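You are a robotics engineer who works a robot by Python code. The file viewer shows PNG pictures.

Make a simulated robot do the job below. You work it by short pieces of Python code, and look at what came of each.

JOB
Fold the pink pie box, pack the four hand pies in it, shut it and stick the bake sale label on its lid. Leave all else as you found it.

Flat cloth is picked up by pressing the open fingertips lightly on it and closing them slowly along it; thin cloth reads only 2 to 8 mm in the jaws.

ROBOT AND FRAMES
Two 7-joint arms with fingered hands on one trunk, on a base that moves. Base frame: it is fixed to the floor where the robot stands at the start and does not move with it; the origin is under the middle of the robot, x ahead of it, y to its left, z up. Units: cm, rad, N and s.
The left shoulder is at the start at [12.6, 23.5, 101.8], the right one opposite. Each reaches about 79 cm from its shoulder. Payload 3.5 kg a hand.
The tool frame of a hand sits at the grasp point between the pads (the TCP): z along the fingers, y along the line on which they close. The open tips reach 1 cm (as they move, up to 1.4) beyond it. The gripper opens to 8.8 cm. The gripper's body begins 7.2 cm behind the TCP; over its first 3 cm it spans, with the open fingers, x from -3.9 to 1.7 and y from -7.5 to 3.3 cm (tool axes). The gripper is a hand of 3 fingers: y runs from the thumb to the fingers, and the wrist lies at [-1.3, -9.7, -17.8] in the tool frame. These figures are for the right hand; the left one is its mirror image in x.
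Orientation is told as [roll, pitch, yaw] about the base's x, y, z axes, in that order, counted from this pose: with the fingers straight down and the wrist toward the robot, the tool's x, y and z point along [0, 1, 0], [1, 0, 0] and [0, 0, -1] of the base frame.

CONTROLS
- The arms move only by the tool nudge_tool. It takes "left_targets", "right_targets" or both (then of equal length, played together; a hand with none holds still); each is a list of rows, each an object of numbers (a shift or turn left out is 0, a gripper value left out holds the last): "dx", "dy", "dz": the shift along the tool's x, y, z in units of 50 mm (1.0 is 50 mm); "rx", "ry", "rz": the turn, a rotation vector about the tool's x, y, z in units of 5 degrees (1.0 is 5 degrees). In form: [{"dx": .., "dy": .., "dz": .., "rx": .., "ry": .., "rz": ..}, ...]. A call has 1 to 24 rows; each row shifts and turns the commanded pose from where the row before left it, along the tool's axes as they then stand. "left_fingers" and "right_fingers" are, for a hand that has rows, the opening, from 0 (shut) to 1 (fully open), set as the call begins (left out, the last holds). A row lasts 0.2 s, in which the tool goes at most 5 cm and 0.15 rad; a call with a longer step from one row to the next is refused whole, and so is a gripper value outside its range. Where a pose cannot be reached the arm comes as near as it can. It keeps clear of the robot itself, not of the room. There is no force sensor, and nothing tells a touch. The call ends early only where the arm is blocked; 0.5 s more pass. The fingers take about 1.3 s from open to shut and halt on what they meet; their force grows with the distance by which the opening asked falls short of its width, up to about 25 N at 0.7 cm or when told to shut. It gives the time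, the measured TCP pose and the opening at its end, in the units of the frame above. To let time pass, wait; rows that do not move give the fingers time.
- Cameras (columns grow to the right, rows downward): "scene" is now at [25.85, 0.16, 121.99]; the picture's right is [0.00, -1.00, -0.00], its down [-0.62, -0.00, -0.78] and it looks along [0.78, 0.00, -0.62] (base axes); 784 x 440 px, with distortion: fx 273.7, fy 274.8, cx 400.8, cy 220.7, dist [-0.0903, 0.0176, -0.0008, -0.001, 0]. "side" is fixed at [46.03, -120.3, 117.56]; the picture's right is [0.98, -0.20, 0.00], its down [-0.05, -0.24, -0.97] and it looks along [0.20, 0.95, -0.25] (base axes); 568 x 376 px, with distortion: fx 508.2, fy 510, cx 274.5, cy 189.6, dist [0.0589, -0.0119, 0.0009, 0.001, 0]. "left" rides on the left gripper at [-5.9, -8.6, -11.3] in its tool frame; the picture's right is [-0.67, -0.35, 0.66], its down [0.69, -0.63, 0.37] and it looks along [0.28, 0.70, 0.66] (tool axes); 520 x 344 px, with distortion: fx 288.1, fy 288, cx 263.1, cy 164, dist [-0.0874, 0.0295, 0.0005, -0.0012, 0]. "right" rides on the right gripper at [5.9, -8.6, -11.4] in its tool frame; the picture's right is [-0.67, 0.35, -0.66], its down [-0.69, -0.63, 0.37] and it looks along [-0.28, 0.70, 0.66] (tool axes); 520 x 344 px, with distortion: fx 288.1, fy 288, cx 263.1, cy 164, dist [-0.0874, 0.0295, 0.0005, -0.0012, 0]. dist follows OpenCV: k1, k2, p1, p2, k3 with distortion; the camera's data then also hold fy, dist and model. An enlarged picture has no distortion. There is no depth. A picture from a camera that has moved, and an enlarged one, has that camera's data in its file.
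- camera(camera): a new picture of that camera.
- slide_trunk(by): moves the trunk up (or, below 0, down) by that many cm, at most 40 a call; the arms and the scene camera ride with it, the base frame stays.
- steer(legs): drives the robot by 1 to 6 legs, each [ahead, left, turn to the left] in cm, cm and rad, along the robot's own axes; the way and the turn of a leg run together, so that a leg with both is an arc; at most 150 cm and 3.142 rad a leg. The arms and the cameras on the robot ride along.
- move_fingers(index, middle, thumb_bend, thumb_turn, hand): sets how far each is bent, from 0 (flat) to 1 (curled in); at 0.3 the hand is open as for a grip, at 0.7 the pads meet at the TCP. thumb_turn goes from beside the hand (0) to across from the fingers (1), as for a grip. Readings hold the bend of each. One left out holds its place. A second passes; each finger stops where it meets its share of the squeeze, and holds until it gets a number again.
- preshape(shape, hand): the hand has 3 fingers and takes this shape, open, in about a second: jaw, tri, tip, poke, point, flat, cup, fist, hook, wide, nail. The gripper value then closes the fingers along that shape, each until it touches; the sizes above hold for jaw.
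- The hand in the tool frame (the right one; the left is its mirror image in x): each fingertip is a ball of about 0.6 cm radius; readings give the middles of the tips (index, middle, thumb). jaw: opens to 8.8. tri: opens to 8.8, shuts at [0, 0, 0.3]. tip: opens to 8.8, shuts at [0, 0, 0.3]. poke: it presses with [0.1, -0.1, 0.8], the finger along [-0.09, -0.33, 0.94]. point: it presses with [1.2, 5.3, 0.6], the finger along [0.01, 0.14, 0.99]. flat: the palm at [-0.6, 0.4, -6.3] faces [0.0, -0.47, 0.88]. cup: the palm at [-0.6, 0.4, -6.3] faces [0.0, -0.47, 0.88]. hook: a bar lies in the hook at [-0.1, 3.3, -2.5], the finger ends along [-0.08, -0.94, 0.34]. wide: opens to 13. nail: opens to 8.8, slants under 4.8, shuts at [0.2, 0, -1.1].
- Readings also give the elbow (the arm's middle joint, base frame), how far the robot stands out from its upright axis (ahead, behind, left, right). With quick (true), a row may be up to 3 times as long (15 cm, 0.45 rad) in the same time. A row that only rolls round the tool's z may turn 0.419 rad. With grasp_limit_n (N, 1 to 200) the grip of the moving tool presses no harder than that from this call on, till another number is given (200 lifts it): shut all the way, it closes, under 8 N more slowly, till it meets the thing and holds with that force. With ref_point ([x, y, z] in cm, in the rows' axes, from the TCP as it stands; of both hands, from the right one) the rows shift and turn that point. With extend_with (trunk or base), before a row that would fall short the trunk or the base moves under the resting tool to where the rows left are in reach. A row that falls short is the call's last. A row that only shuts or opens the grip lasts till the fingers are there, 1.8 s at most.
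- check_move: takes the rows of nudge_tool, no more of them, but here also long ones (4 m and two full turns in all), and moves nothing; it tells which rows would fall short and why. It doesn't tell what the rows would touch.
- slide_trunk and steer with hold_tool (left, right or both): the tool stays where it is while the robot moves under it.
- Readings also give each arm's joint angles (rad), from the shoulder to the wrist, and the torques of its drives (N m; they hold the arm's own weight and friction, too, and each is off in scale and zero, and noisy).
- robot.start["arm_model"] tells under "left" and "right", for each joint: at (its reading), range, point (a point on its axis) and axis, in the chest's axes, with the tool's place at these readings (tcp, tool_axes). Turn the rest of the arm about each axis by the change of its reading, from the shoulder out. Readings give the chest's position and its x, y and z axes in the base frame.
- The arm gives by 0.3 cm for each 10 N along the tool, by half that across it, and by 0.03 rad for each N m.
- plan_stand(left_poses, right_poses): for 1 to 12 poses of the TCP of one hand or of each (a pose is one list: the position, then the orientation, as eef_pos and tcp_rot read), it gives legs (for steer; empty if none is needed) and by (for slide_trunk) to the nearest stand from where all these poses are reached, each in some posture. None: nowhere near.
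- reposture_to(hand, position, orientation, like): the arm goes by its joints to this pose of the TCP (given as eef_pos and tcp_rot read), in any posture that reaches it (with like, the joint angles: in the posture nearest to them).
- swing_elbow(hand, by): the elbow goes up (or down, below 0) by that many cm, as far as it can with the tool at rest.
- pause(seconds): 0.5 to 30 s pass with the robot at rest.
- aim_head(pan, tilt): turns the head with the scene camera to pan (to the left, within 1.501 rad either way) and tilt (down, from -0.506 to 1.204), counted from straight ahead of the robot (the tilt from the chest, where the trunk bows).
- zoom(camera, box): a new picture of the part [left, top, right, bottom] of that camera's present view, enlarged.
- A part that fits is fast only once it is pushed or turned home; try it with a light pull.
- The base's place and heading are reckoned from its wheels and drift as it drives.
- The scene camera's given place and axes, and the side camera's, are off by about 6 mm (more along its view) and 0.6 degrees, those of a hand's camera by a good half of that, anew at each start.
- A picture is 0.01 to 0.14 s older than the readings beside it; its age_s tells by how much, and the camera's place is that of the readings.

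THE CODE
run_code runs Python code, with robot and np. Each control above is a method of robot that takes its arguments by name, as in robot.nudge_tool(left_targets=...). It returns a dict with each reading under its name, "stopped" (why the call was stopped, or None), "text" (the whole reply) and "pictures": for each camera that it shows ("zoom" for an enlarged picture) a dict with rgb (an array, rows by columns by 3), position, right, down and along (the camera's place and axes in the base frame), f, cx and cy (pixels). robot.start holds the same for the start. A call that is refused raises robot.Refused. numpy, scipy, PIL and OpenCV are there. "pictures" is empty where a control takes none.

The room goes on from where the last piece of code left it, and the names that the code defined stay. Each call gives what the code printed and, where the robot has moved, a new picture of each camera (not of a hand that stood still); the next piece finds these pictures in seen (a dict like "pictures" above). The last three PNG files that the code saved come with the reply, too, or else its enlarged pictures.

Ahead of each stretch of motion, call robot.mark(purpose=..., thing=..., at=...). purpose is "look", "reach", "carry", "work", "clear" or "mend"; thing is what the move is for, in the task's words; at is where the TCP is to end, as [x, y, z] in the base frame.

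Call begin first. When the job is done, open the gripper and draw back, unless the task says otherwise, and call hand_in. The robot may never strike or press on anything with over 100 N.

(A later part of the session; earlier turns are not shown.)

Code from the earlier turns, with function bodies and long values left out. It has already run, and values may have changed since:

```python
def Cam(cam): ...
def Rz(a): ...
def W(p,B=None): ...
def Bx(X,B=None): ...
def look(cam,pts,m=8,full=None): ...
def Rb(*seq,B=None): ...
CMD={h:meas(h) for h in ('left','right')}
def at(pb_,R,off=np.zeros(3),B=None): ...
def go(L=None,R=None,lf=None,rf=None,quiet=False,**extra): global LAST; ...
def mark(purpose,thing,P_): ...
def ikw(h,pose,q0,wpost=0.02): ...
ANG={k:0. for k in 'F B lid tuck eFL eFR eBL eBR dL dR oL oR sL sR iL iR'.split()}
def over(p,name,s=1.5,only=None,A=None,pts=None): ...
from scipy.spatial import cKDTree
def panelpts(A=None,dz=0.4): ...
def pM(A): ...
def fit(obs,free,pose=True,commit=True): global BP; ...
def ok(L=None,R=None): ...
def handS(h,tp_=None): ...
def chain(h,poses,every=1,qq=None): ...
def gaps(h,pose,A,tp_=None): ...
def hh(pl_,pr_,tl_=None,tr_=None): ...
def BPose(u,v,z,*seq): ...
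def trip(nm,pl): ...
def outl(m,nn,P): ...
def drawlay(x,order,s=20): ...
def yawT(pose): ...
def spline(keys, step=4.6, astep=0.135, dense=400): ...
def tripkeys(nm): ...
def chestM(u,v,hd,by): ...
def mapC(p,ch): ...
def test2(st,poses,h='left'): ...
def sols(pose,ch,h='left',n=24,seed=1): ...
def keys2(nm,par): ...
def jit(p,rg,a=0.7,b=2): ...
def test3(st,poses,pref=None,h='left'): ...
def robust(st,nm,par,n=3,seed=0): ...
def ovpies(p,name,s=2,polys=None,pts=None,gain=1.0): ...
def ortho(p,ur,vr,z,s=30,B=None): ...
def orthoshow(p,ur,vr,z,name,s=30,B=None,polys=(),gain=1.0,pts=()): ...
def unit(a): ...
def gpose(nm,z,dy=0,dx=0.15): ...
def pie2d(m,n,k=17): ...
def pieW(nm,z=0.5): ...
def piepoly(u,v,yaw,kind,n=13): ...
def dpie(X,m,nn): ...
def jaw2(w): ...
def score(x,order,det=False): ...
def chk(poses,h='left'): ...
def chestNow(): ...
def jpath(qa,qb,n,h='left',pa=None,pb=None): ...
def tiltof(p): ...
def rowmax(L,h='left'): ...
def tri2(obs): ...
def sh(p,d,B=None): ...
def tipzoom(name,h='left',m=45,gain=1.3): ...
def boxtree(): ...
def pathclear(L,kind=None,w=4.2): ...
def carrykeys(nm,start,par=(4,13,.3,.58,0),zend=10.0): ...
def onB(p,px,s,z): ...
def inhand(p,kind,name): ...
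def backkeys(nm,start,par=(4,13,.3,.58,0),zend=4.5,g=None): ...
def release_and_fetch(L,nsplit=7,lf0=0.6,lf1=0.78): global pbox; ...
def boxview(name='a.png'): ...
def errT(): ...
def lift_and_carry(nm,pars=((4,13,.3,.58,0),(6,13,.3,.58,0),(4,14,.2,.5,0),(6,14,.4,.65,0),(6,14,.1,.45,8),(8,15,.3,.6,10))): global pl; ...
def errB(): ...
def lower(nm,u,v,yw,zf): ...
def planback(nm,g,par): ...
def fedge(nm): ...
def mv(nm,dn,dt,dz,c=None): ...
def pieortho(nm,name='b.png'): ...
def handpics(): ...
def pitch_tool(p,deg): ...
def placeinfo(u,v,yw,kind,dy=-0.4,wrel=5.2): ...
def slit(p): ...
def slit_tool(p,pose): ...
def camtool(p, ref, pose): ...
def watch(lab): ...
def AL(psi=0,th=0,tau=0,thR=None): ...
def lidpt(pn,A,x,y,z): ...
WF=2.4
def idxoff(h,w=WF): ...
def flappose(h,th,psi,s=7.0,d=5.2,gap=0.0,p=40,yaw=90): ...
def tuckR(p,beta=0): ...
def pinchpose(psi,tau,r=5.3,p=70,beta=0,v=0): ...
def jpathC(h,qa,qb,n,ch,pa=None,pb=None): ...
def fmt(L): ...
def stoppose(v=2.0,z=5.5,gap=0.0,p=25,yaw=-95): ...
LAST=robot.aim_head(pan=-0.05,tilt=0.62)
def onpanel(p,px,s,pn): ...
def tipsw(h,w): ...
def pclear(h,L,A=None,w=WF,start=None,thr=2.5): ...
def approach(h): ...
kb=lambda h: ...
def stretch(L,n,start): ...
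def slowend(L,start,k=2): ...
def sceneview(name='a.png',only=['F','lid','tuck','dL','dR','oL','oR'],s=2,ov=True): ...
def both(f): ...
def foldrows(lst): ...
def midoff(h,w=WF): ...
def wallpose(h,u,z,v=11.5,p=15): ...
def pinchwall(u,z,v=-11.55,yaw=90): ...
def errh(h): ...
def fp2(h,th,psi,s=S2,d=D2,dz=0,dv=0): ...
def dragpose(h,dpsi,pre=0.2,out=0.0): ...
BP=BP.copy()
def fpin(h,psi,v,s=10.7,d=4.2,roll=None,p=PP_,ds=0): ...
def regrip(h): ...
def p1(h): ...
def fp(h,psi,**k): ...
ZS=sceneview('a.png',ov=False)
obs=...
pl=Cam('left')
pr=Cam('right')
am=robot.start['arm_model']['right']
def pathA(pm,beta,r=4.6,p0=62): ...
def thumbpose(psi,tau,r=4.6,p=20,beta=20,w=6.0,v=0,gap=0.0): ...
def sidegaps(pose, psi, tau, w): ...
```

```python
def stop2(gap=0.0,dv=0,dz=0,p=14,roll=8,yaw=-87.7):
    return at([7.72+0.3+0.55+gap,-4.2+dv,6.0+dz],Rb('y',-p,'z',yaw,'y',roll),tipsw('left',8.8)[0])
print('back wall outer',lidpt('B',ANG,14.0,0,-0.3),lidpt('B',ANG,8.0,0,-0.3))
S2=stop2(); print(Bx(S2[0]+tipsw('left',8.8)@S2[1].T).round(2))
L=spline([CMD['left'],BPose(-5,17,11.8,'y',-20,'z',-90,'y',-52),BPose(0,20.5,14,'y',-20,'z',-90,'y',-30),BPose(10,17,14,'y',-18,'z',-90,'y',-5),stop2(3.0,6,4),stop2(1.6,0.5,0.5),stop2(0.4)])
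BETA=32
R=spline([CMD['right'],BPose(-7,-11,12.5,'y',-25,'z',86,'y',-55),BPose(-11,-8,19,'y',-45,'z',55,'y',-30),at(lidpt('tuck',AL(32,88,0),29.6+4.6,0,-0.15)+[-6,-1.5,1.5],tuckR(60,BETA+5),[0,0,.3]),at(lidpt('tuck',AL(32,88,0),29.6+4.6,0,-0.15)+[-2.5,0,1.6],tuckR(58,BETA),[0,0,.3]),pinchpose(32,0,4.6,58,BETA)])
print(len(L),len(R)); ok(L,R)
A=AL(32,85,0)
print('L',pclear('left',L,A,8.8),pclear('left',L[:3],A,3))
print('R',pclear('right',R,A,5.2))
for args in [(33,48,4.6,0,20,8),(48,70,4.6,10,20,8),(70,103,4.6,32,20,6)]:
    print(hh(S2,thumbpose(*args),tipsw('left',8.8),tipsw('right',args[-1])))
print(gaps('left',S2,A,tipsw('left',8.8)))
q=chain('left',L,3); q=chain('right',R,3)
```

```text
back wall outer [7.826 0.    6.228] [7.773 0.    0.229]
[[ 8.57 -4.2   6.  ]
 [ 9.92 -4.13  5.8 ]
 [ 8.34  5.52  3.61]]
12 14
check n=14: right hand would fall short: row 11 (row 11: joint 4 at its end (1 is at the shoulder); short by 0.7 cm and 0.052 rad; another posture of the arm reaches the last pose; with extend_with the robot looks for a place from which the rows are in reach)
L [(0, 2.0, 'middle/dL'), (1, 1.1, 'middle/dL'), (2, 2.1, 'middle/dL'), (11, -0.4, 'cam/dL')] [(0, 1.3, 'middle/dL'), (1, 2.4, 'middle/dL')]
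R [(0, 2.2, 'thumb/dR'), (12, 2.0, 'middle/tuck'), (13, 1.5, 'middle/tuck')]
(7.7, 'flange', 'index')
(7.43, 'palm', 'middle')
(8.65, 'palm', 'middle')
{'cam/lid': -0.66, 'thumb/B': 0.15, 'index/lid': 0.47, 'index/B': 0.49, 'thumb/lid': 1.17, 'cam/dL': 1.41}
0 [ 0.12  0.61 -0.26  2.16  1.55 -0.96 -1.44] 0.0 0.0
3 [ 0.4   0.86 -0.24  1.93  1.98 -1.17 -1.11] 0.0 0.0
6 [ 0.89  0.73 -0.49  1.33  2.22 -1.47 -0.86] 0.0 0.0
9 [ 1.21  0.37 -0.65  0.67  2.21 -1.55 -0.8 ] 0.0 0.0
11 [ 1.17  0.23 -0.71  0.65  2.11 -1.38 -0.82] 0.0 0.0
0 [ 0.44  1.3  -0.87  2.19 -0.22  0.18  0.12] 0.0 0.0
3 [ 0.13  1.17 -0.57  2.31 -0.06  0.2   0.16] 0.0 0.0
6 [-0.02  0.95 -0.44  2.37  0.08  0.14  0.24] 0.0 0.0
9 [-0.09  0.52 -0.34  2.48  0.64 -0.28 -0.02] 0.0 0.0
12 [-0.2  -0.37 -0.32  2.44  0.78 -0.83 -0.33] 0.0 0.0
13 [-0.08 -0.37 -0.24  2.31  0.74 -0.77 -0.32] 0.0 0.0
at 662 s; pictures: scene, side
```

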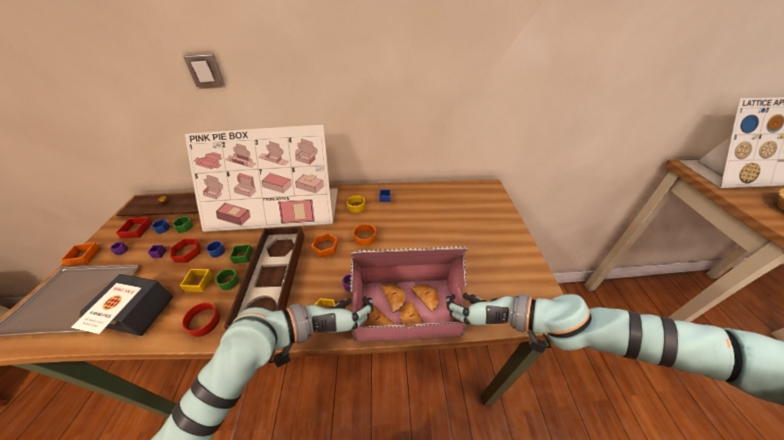

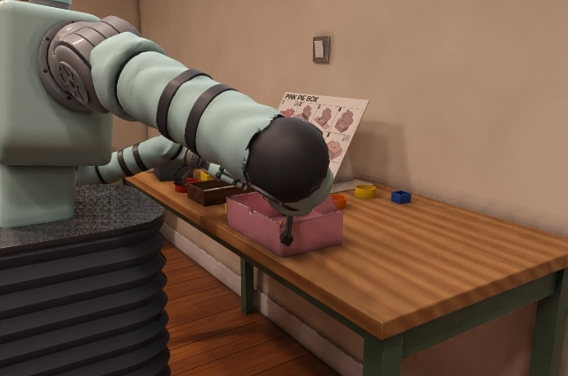

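```python
for p,roll,dv in[(20,20,1.5),(24,18,2),(24,24,1.5),(20,28,1),(26,22,2.5)]:
    # yaw such that thumb and index stand equally far behind the wall
    best=None
    for yaw in np.arange(-105,-75,0.25):
        S=stop2(0,dv,0.3,p,roll,yaw); T_=Bx(S[0]+tipsw('left',8.8)@S[1].T); e=abs(T_[2,0]-T_[0,0]-0.08)
        if best is None or e<best[0]: best=(e,yaw,S,T_)
    print(p,roll,dv,best[1],best[3].round(1).tolist(),gaps('left',best[2],A,tipsw('left',8.8)),ikw('left',best[2],[1.17,0.23,-0.71,0.65,2.11,-1.38,-0.82])[0].round(2))
def rapp(beta,p0=58):
    c=lidpt('tuck',AL(32,88,0),29.6+4.6,0,-0.15)
    return spline([CMD['right'],BPose(-7,-11,12.5,'y',-25,'z',86,'y',-55),BPose(-10.5,-9,19,'y',-40,'z',65,'y',-35),at(c+[-5,-4,1.4],tuckR(p0,beta+10),[0,0,.3]),at(c+[-2.2,-1,1.5],tuckR(p0,beta+2),[0,0,.3]),pinchpose(32,0,4.6,p0,beta)])
for beta in (32,38,44):
    R=rapp(beta); print(beta,len(R),chk(R,'right'),pclear('right',R,A,5.2))
```

```text
20 20 1.5 -95.0 [[8.6, -2.7, 6.3], [9.9, -2.8, 5.8], [8.6, 6.6, 2.7]] {'thumb/B': 0.46, 'index/B': 0.5, 'index/lid': 0.66, 'thumb/table': 2.25} [ 1.29  0.12 -0.54  0.19  2.3  -1.67 -0.96]
24 18 2 -95.75 [[8.6, -2.2, 6.3], [9.9, -2.3, 5.9], [8.7, 6.8, 2.0]] {'index/B': 0.49, 'thumb/B': 0.49, 'index/lid': 0.64, 'thumb/table': 1.61} [ 1.26  0.12 -0.42  0.19  2.25 -1.69 -1.02]
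24 24 1.5 -98.75 [[8.6, -2.7, 6.3], [9.8, -2.9, 5.7], [8.6, 6.3, 1.8]] {'thumb/B': 0.46, 'index/B': 0.5, 'index/lid': 0.72, 'thumb/table': 1.43} [ 1.26  0.12 -0.44  0.19  2.3  -1.73 -0.95]
20 28 1 -98.5 [[8.6, -3.2, 6.3], [9.8, -3.4, 5.7], [8.6, 6.0, 2.4]] {'thumb/B': 0.46, 'index/B': 0.49, 'index/lid': 0.77, 'thumb/table': 2.01} [ 1.28  0.11 -0.45  0.19  2.27 -1.75 -0.86]
26 22 2.5 -98.75 [[8.6, -1.7, 6.3], [9.8, -1.9, 5.8], [8.7, 7.1, 1.6]] {'index/B': 0.49, 'thumb/B': 0.49, 'index/lid': 0.7, 'thumb/table': 1.15} [ 1.24  0.13 -0.35  0.19  2.25 -1.75 -0.99]
32 14 ok [(0, 2.2, 'thumb/dR'), (11, 2.4, 'middle/tuck'), (12, 1.8, 'middle/tuck'), (13, 1.5, 'middle/tuck')]
38 14 ok [(0, 2.2, 'thumb/dR'), (11, 2.4, 'middle/tuck'), (12, 1.7, 'middle/tuck'), (13, 1.5, 'middle/tuck')]
44 15 ok [(0, 2.2, 'thumb/oR'), (12, 2.3, 'middle/tuck'), (13, 1.7, 'middle/tuck'), (14, 1.6, 'middle/tuck')]
at 662 s; pictures: scene, side
```

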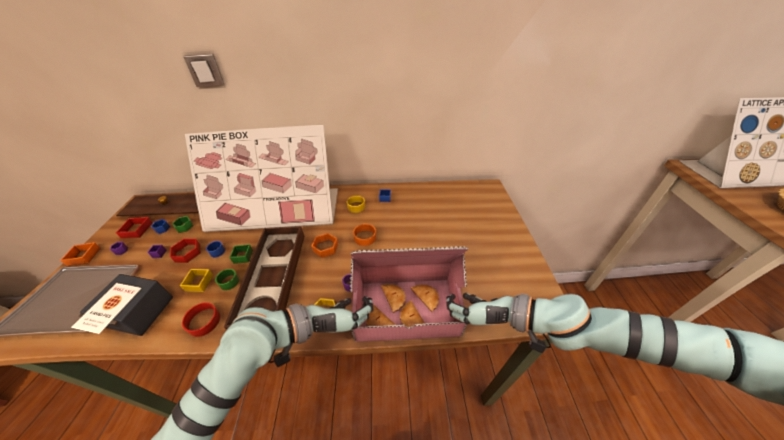

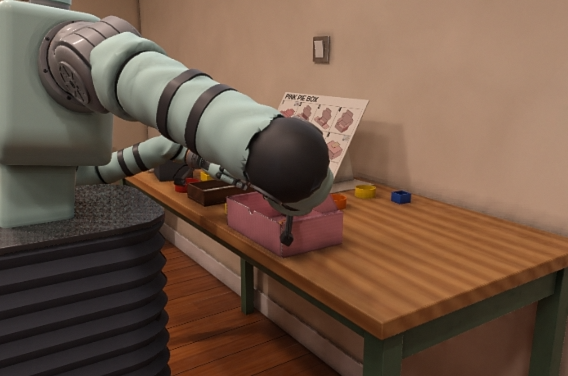

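```python
def camgap(pose,A):
    S,rad,nm=handS('left',tipsw('left',8.8)); PP,PN=panelpts(A); tree=cKDTree(W(PP)); k=[i for i,n in enumerate(nm) if n not in('index','middle','thumb')]
    d,j=tree.query((pose[0]+S@pose[1].T)[k]); d=d-rad[k]; i=d.argmin(); return round(float(d[i]),1),nm[k[i]],PN[j[i]]
for p in (18,22,26):
  for roll in (6,10,14):
    for dv in (1.5,2.7):
        best=None
        for yaw in np.arange(-105,-75,0.5):
            S=stop2(0,dv,0.3,p,roll,yaw); T_=Bx(S[0]+tipsw('left',8.8)@S[1].T); e=abs(T_[2,0]-T_[0,0]-0.08)
            if best is None or e<best[0]: best=(e,yaw,S,T_)
        qq,e1,e2=ikw('left',best[2],[1.17,0.23,-0.71,0.65,2.11,-1.38,-0.82])
        print(p,roll,dv,best[1],best[3][[0,2]].round(1).tolist(),camgap(best[2],A),qq[3].round(2),round(e1,2))
```

```text
18 6 1.5 -89.5 [[8.6, -2.7, 6.3], [8.7, 6.8, 3.2]] (1.1, 'cam', 'lid') 0.72 0.0
18 6 2.7 -89.5 [[8.6, -1.5, 6.3], [8.7, 8.0, 3.2]] (2.3, 'cam', 'lid') 0.74 0.0
18 10 1.5 -90.5 [[8.6, -2.7, 6.3], [8.6, 6.8, 3.2]] (1.5, 'cam', 'lid') 0.53 0.0
18 10 2.7 -90.5 [[8.6, -1.5, 6.3], [8.6, 8.0, 3.2]] (2.6, 'cam', 'lid') 0.57 0.0
18 14 1.5 -92.0 [[8.6, -2.7, 6.3], [8.6, 6.8, 3.1]] (2.0, 'cam', 'lid') 0.19 0.26
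18 14 2.7 -92.0 [[8.6, -1.5, 6.3], [8.6, 8.0, 3.1]] (3.1, 'cam', 'lid') 0.19 0.16
22 6 1.5 -90.0 [[8.6, -2.7, 6.3], [8.7, 6.6, 2.5]] (1.5, 'cam', 'lid') 0.67 0.0
22 6 2.7 -90.0 [[8.6, -1.5, 6.3], [8.7, 7.8, 2.5]] (2.4, 'palm', 'lid') 0.69 0.0
22 10 1.5 -91.5 [[8.6, -2.7, 6.3], [8.7, 6.6, 2.5]] (1.8, 'cam', 'lid') 0.41 0.0
22 10 2.7 -91.5 [[8.6, -1.5, 6.3], [8.7, 7.8, 2.5]] (2.8, 'palm', 'lid') 0.46 0.0
22 14 1.5 -93.0 [[8.6, -2.7, 6.3], [8.6, 6.5, 2.4]] (2.2, 'cam', 'lid') 0.19 0.47
22 14 2.7 -93.0 [[8.6, -1.5, 6.3], [8.6, 7.7, 2.4]] (3.2, 'palm', 'lid') 0.19 0.38
26 6 1.5 -90.5 [[8.6, -2.7, 6.3], [8.7, 6.3, 1.9]] (2.0, 'cam', 'lid') 0.59 0.0
26 6 2.7 -90.5 [[8.6, -1.5, 6.3], [8.7, 7.5, 1.9]] (2.2, 'palm', 'lid') 0.62 0.0
26 10 1.5 -92.0 [[8.6, -2.7, 6.3], [8.6, 6.3, 1.9]] (2.1, 'cam', 'lid') 0.19 0.02
26 10 2.7 -92.0 [[8.6, -1.5, 6.3], [8.6, 7.5, 1.9]] (2.6, 'palm', 'lid') 0.32 0.0
26 14 1.5 -94.5 [[8.6, -2.7, 6.3], [8.7, 6.2, 1.8]] (2.5, 'cam', 'lid') 0.19 0.82
26 14 2.7 -94.5 [[8.6, -1.5, 6.3], [8.7, 7.4, 1.8]] (3.0, 'palm', 'lid') 0.19 0.74
at 662 s; pictures: none, as the robot has not moved
```

```python
def stop3(gap=0.0,dv=0,dz=0): return stop2(gap,2.2+dv,dz,18,7,-89.7)
L=spline([CMD['left'],BPose(-5.2,17,11.6,'y',-20,'z',-90,'y',-52),BPose(0,21,14,'y',-20,'z',-90,'y',-30),BPose(9.5,17.5,13.5,'y',-18,'z',-90,'y',-5),stop3(2.0,5,3.5),stop3(1.2,0.7,0.5)])
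L+=[stop3(0.5),stop3(0.1)]
BETA=34; VP=0.8
def rapp(beta,p0=58):
    c=lidpt('tuck',AL(32,88,0),29.6+4.6,VP,-0.15)
    return spline([CMD['right'],BPose(-7,-11,12.5,'y',-25,'z',86,'y',-55),BPose(-10.5,-9,19,'y',-40,'z',65,'y',-35),at(c+[-5,-4,1.4],tuckR(p0,beta+10),[0,0,.3]),at(c+[-2.2,-1,1.3],tuckR(p0,beta+2),[0,0,.3]),pinchpose(32,0,4.6,p0,beta,VP)])
R=rapp(BETA)
print(len(L),len(R),pclear('left',L,A,8.8),pclear('right',R,A,4.6))
if ok(L,R):
    mark('reach','tuck flap of the lid',R[-1][0]); go(L,R,lf=1.0,rf=0.52)
ZS=sceneview('a.png')
zs=look('side',W(np.array([[u,v,z] for u in(-12,12) for v in(-12,12) for z in (0,30)])),4); over(zs,'b.png',2,only=['lid','tuck','dR','oR','F'])
pr=Cam('right'); over(pr,'c.png',2,only=['F','lid','tuck','dR','dL'])
```

```text
14 14 [(0, 2.3, 'middle/dL'), (1, 1.4, 'middle/dL'), (2, 2.1, 'middle/dL'), (10, 2.0, 'thumb/oL'), (11, 1.6, 'thumb/B'), (12, 0.9, 'thumb/B'), (13, 0.5, 'thumb/B')] [(0, 2.1, 'thumb/dR'), (11, 2.4, 'middle/tuck'), (12, 1.4, 'middle/tuck'), (13, 1.1, 'middle/tuck')]
check n=14: every row is in reach
t 665.1
left tcp [9.06 2.94 4.71] err [0.08 0.11 0.01] [-0.2 -0.3 -0.3] w 8.05 bend [0.32, 0.3, 0.34, 0.97]
   tips [[8.79, -1.8, 6.1], [10.14, -1.97, 5.74], [8.9, 7.87, 3.14]] tq [14.63, 4.0, 3.14, 3.18, 0.37, 0.22, 0.12] q [1.11, 0.29, -0.68, 0.73, 2.18, -1.4, -0.89] elb [-14.  28.  24.]
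right tcp [-3.04  0.76 23.91] err [-0.33  0.13  0.22] [-0.   0.1 -0. ] w 4.58 bend [0.49, 0.49, 0.49, 1.0]
   tips [[-1.49, 1.34, 26.47], [-0.85, 0.19, 26.01], [-4.38, 0.99, 21.24]] tq [2.82, -1.43, 1.07, 4.33, 0.1, 0.53, -0.01] q [0.09, 0.09, -0.44, 2.33, 0.14, -0.61, 0.54] elb [-41. -22.   7.]
at 670 s; pictures: scene, right, left, side, a.png, b.png, c.png
```

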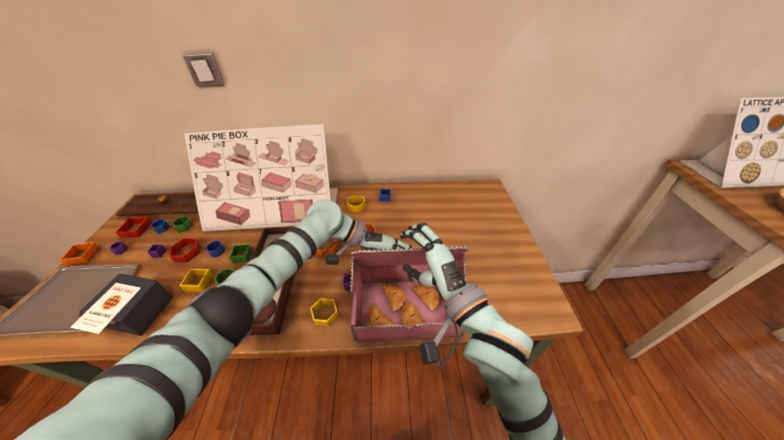

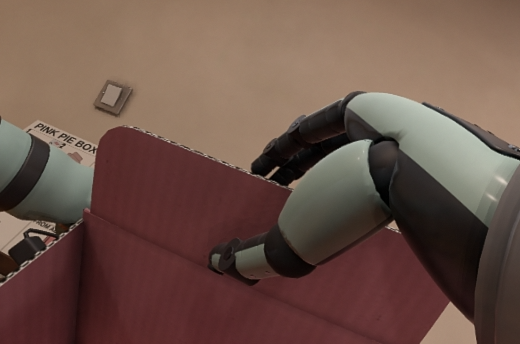

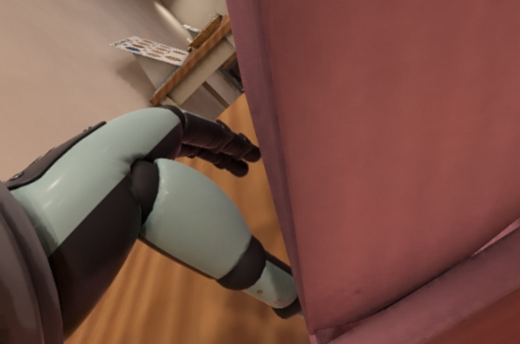

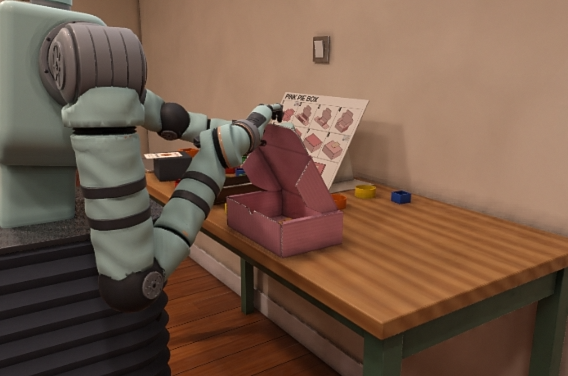

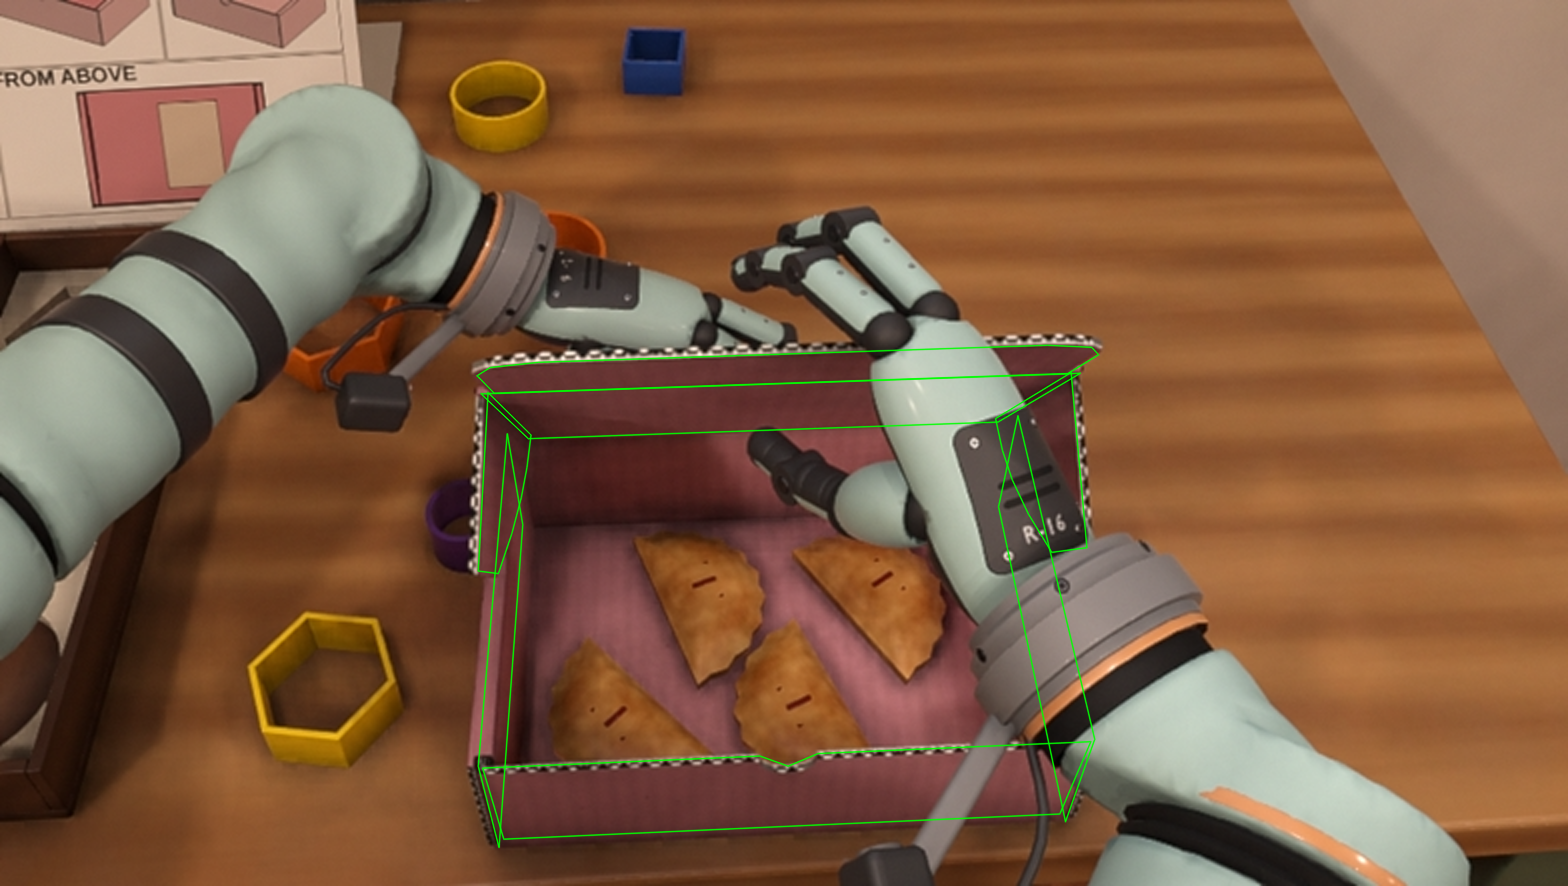

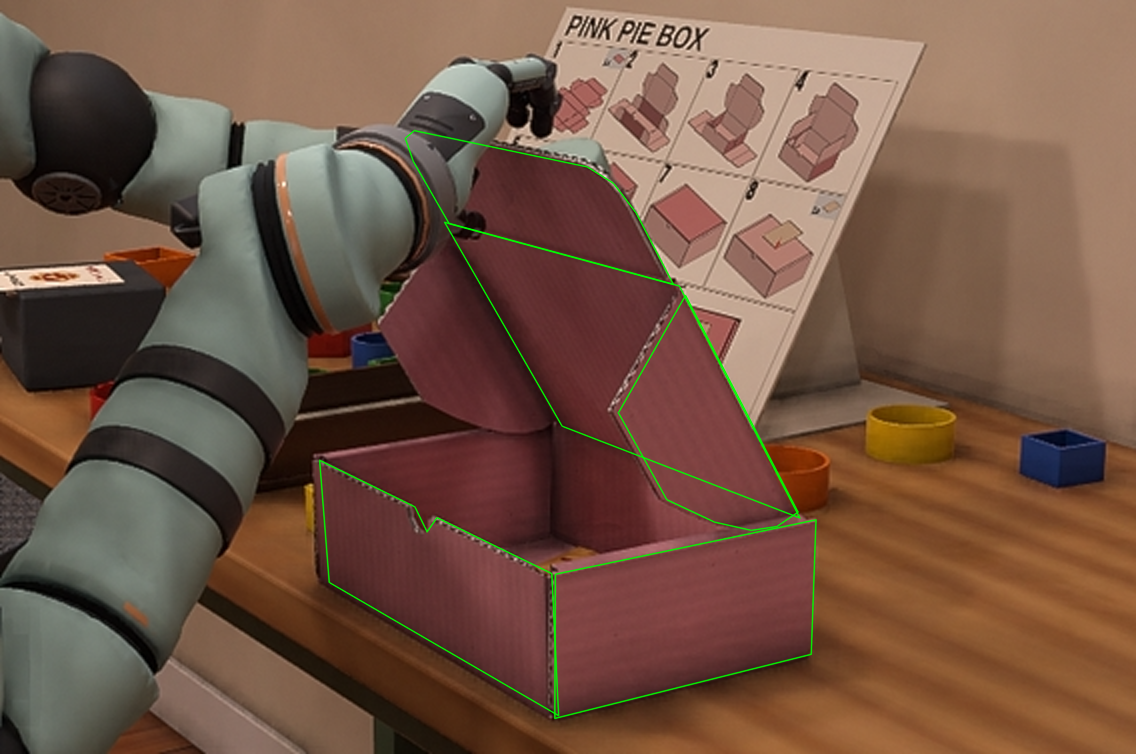

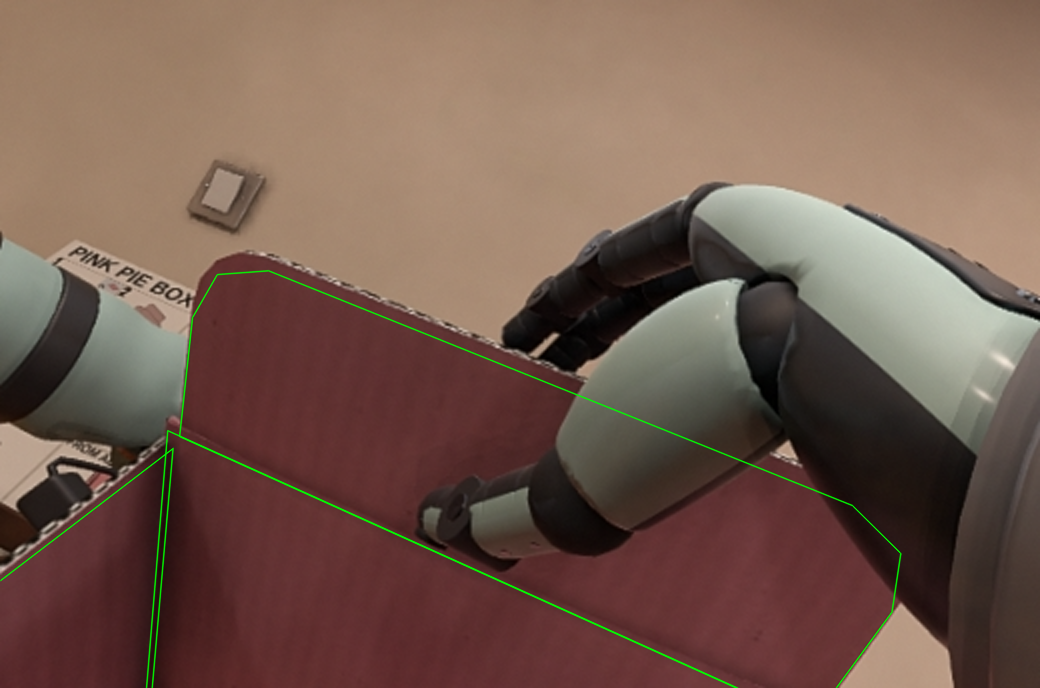

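```python
mark('work','tuck flap of the lid',CMD['right'][0]); go(None,[CMD['right']],rf=0.0)
print(LAST['right_fingertips'])
def pp(psi,tau,p): return pinchpose(psi,tau,4.6,p,BETA,VP)
RA=spline([CMD['right'],pp(34.5,2,76),pp(36,12,92),pp(36,24,100),pp(36,40,100)],step=0.8,astep=0.085)
RB=spline([pp(36,40,100),pp(36,55,100),pp(36,70,100),pp(36,88,100)],step=0.8)
print(len(RA),len(RB),chk(RA+RB,'right'))
chain('right',RA+RB,3)
zs=look('side',W(np.array([[u,v,z] for u in(-12,12) for v in(-12,12) for z in (0,30)])),4); over(zs,'b.png',2,only=['lid','tuck','dR','oR','F'])
pr=Cam('right'); over(pr,'c.png',2,only=['F','lid','tuck','dR','dL'])
```

```text
t 672.6
left tcp [9.1  2.83 4.63] err [ 0.11 -0.   -0.07] [-0.2 -0.3 -0.3] w 8.05 bend [0.32, 0.3, 0.34, 0.97]
   tips [[8.82, -1.91, 6.02], [10.17, -2.08, 5.66], [8.94, 7.76, 3.06]] tq [14.99, 4.04, 3.12, 3.4, 0.43, 0.2, 0.13] q [1.11, 0.29, -0.68, 0.73, 2.18, -1.4, -0.89] elb [-14.  28.  24.]
right tcp [-2.83  0.75 23.82] err [-0.12  0.12  0.13] [-0.1  0.4  0. ] w 0.01 bend [0.69, 0.71, 0.71, 1.0]
   tips [[-2.48, 1.43, 24.24], [-2.05, -0.0, 23.67], [-3.02, 0.97, 23.3]] tq [3.31, -2.53, 0.98, 5.62, 0.03, 0.75, 0.0] q [0.09, 0.09, -0.44, 2.33, 0.15, -0.61, 0.54] elb [-41. -22.   7.]
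[[0.52, 0.54, 0.44], [-1.04, 0.29, 0.19], [0.11, -0.54, 0.22]]
11 5 ok
0 [ 0.07  0.12 -0.44  2.28  0.09 -0.44  0.49] 0.0 0.0
3 [ 0.02  0.15 -0.46  2.17 -0.09  0.    0.33] 0.0 0.0
6 [ 0.01  0.15 -0.46  2.02 -0.23  0.43  0.15] 0.0 0.0
9 [ 0.03  0.15 -0.45  1.87 -0.34  0.77 -0.01] 0.0 0.0
12 [ 0.01  0.14 -0.46  1.8  -0.36  0.86 -0.06] 0.0 0.0
15 [ 0.04  0.13 -0.45  1.7  -0.38  0.95 -0.09] 0.0 0.0
at 676 s; pictures: scene, right, side, b.png, c.png
```

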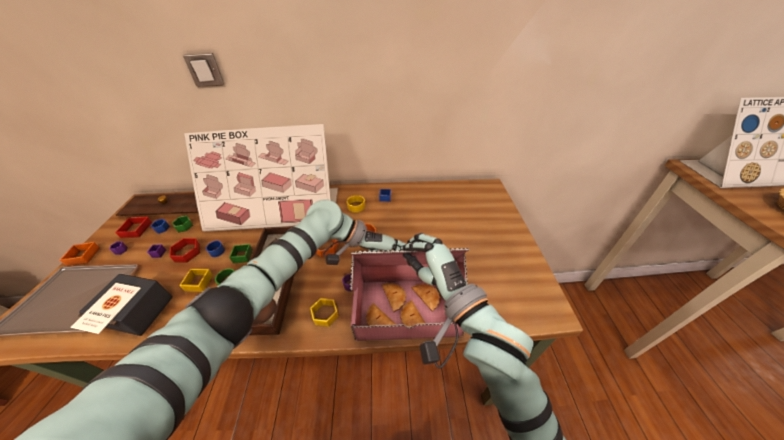

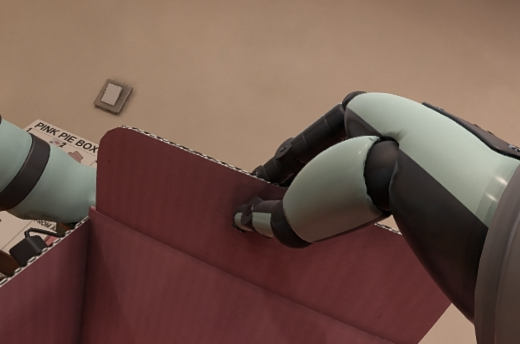

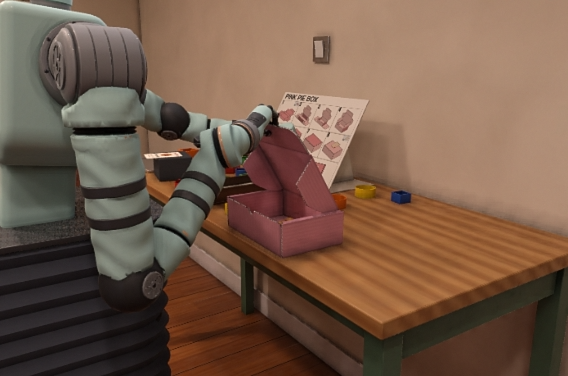

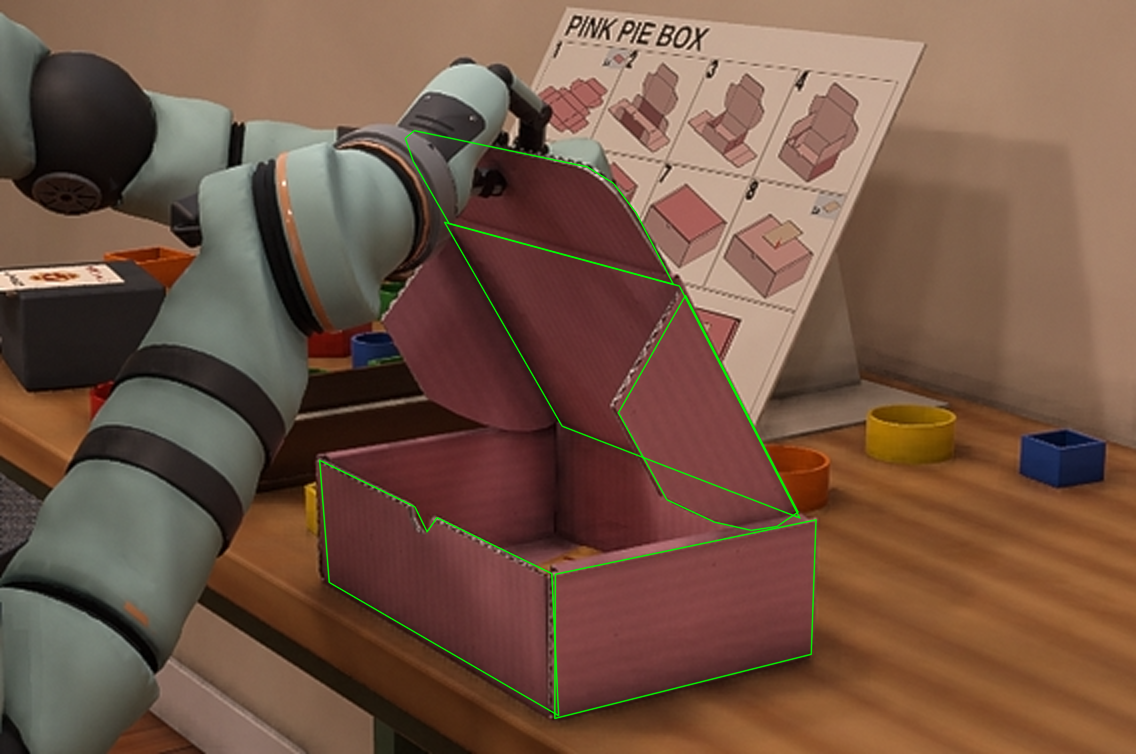

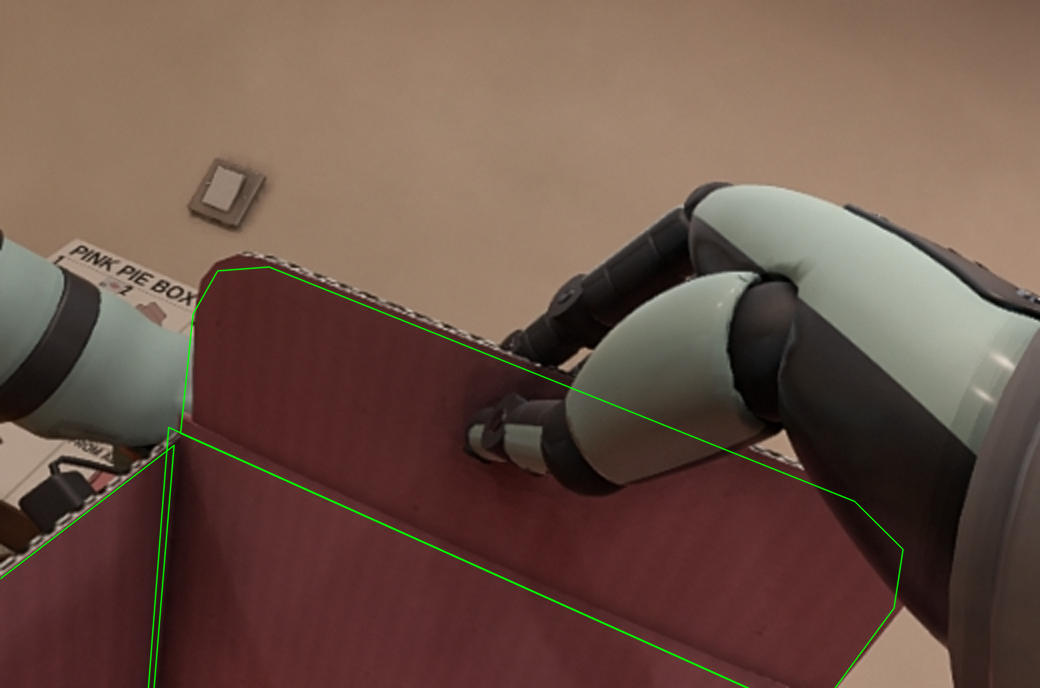

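```python
RA=spline([CMD['right'],pp(36,2,76),pp(38,10,92),pp(38,22,100),pp(38,40,100)],step=0.8,astep=0.085)
TQ0=np.array(LAST['right_joint torques'])
if ok(None,RA):
    mark('work','tuck flap of the lid',RA[-1][0]); go(None,RA)
print(LAST['right_fingertips'])
ANG.update(lid=38,tuck=40)
zs=look('side',W(np.array([[u,v,z] for u in(-12,12) for v in(-12,12) for z in (0,30)])),4); over(zs,'b.png',2,only=['lid','tuck','dR','oR','F'])
ZS=sceneview('a.png')
```

```text
check n=11: every row is in reach
t 681.0
left tcp [9.08 2.83 4.62] err [ 0.09  0.   -0.08] [-0.1 -0.4 -0.3] w 7.63 bend [0.32, 0.3, 0.38, 0.98]
   tips [[8.81, -1.9, 6.01], [10.15, -2.07, 5.66], [8.88, 7.6, 3.11]] tq [15.56, 2.82, 3.27, 2.99, 0.6, 0.04, 0.14] q [1.11, 0.29, -0.68, 0.73, 2.18, -1.41, -0.9] elb [-14.  29.  24.]
right tcp [-6.2   0.55 19.87] err [-0.09 -0.08  0.16] [-0.2  0.6  0.1] w 0.01 bend [0.69, 0.71, 0.7, 1.0]
   tips [[-6.14, 1.08, 20.32], [-5.63, -0.0, 20.25], [-5.9, 0.7, 19.32]] tq [2.55, -1.29, 1.34, 5.54, 0.08, 0.27, -0.11] q [-0.01, 0.14, -0.46, 1.88, -0.36, 0.79, -0.02] elb [-44. -24.   8.]
[[0.36, 0.44, 0.4], [-0.81, 0.28, 0.2], [0.01, -0.59, 0.25]]
at 684 s; pictures: scene, right, left, side, b.png, a.png
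```

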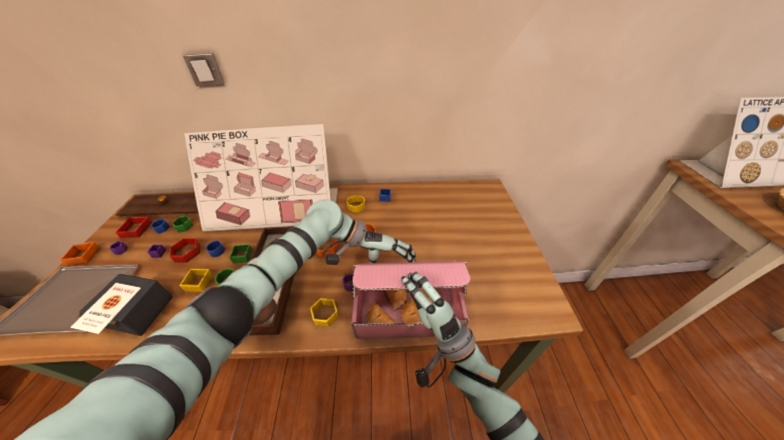

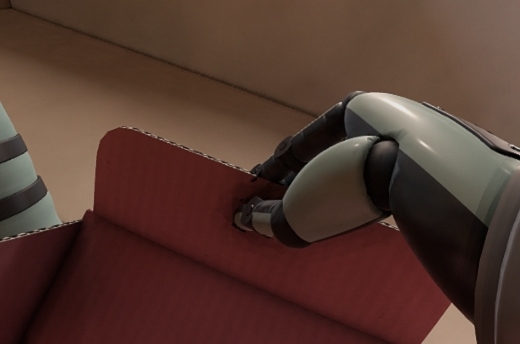

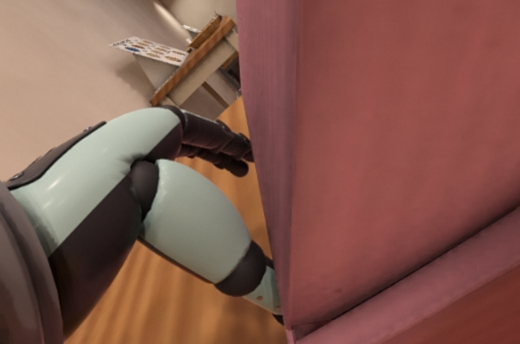

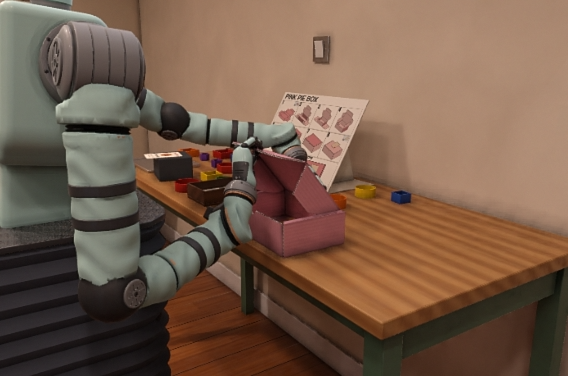

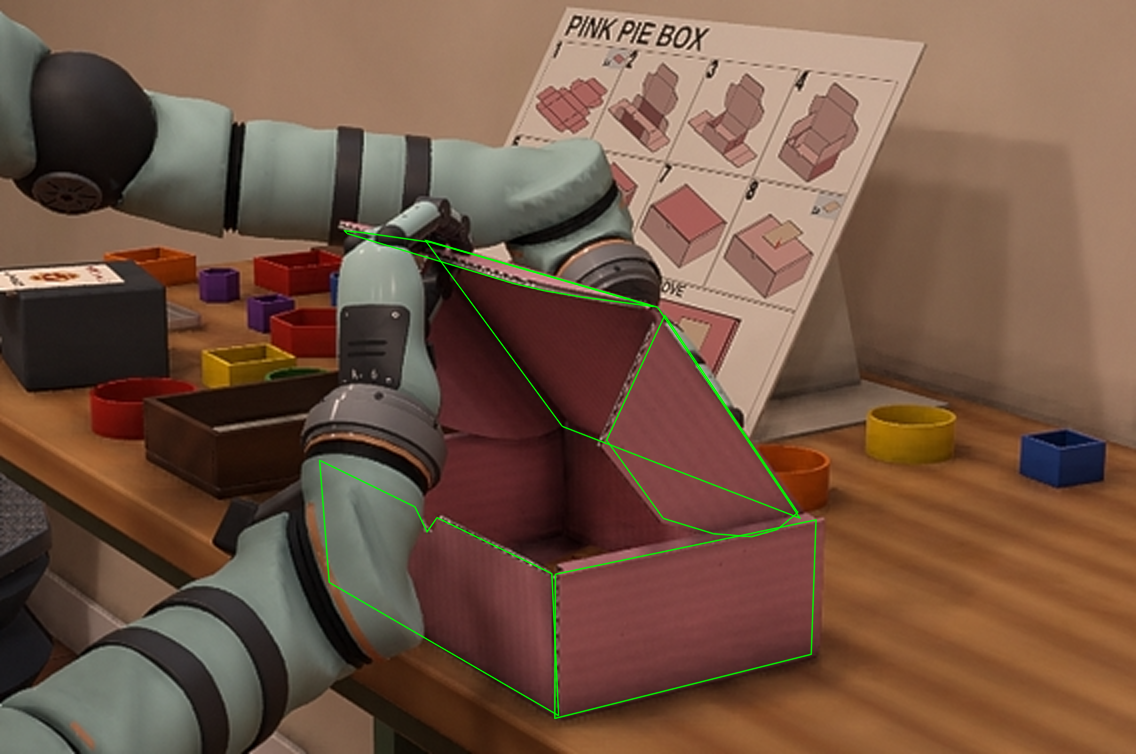

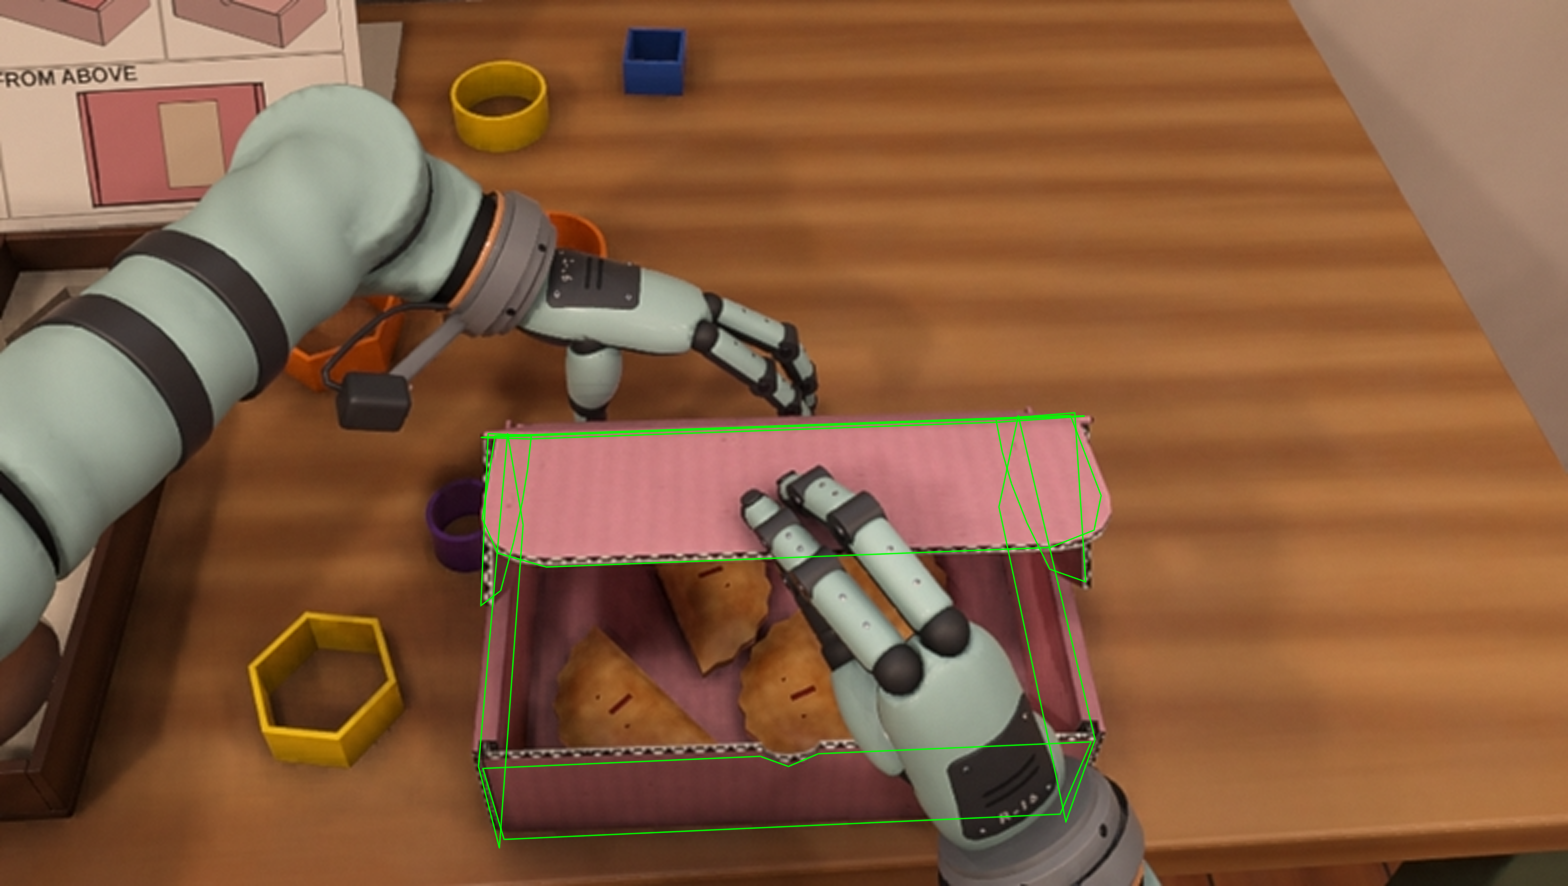

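```python
obs=[(ZS,2,[('oL',(-7.8,11.9,-0.15),(494,826)),('oR',(-7.8,-11.9,-0.15),(1077,803)),('oL',(-7.8,18.95,-0.15),(479,752)),('oR',(-7.8,-18.95,-0.15),(1098,730)),('lid',(29.6,10.75,-0.3),(486,436)),('lid',(29.6,-10.75,-0.3),(1090,416))])]
fit(obs,['lid'],commit=False)
RB=spline([CMD['right'],pp(38,52,104),pp(38,66,105)],step=0.6,astep=0.06)
print([gaps('right',x,AL(38,88,60),tipsw('right',0.1)) for x in RB[-1:]])
if ok(None,RB):
    mark('work','tuck flap of the lid',RB[-1][0]); go(None,RB,grasp_limit_n=13)
print(LAST['right_fingertips'])
ANG.update(lid=38,tuck=66)
zs=look('side',W(np.array([[u,v,z] for u in(-12,12) for v in(-12,12) for z in (0,30)])),4); over(zs,'b.png',2,only=['lid','tuck','dR','oR','F'])
ZS=sceneview('a.png')
```

```text
pose in T [-6.13 12.03  0.  ] rot -1.0 {'lid': 41.0} res [0.29 0.34 0.12 0.17 0.05 0.09]
[{'index/tuck': -0.25, 'middle/tuck': -0.18, 'thumb/tuck': 0.32}]
check n=4: every row is in reach
t 687.5
left tcp [9.06 2.85 4.68] err [ 0.08  0.02 -0.02] [-0.1 -0.4 -0.4] w 7.5 bend [0.32, 0.3, 0.38, 0.98]
   tips [[8.86, -1.82, 6.01], [10.13, -2.06, 5.72], [8.86, 7.19, 3.25]] tq [14.95, 2.43, 2.29, 3.92, 0.7, -0.25, 0.31] q [1.11, 0.29, -0.68, 0.72, 2.18, -1.41, -0.9] elb [-14.  28.  24.]
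right tcp [-6.28  0.56 17.78] err [-0.19 -0.07  0.16] [0.2 0.1 0.2] w 0.01 bend [0.7, 0.7, 0.71, 1.0]
   tips [[-6.27, 1.08, 18.24], [-5.56, 0.01, 18.37], [-5.92, 0.5, 17.27]] tq [2.57, -0.38, 1.93, 2.6, 0.1, -1.25, -0.3] q [0.05, 0.17, -0.49, 1.73, -0.36, 1.02, -0.19] elb [-43. -24.   8.]
[[0.36, 0.44, 0.4], [-0.93, 0.39, 0.39], [-0.18, -0.58, 0.14]]
at 690 s; pictures: scene, right, side, b.png, a.png
```

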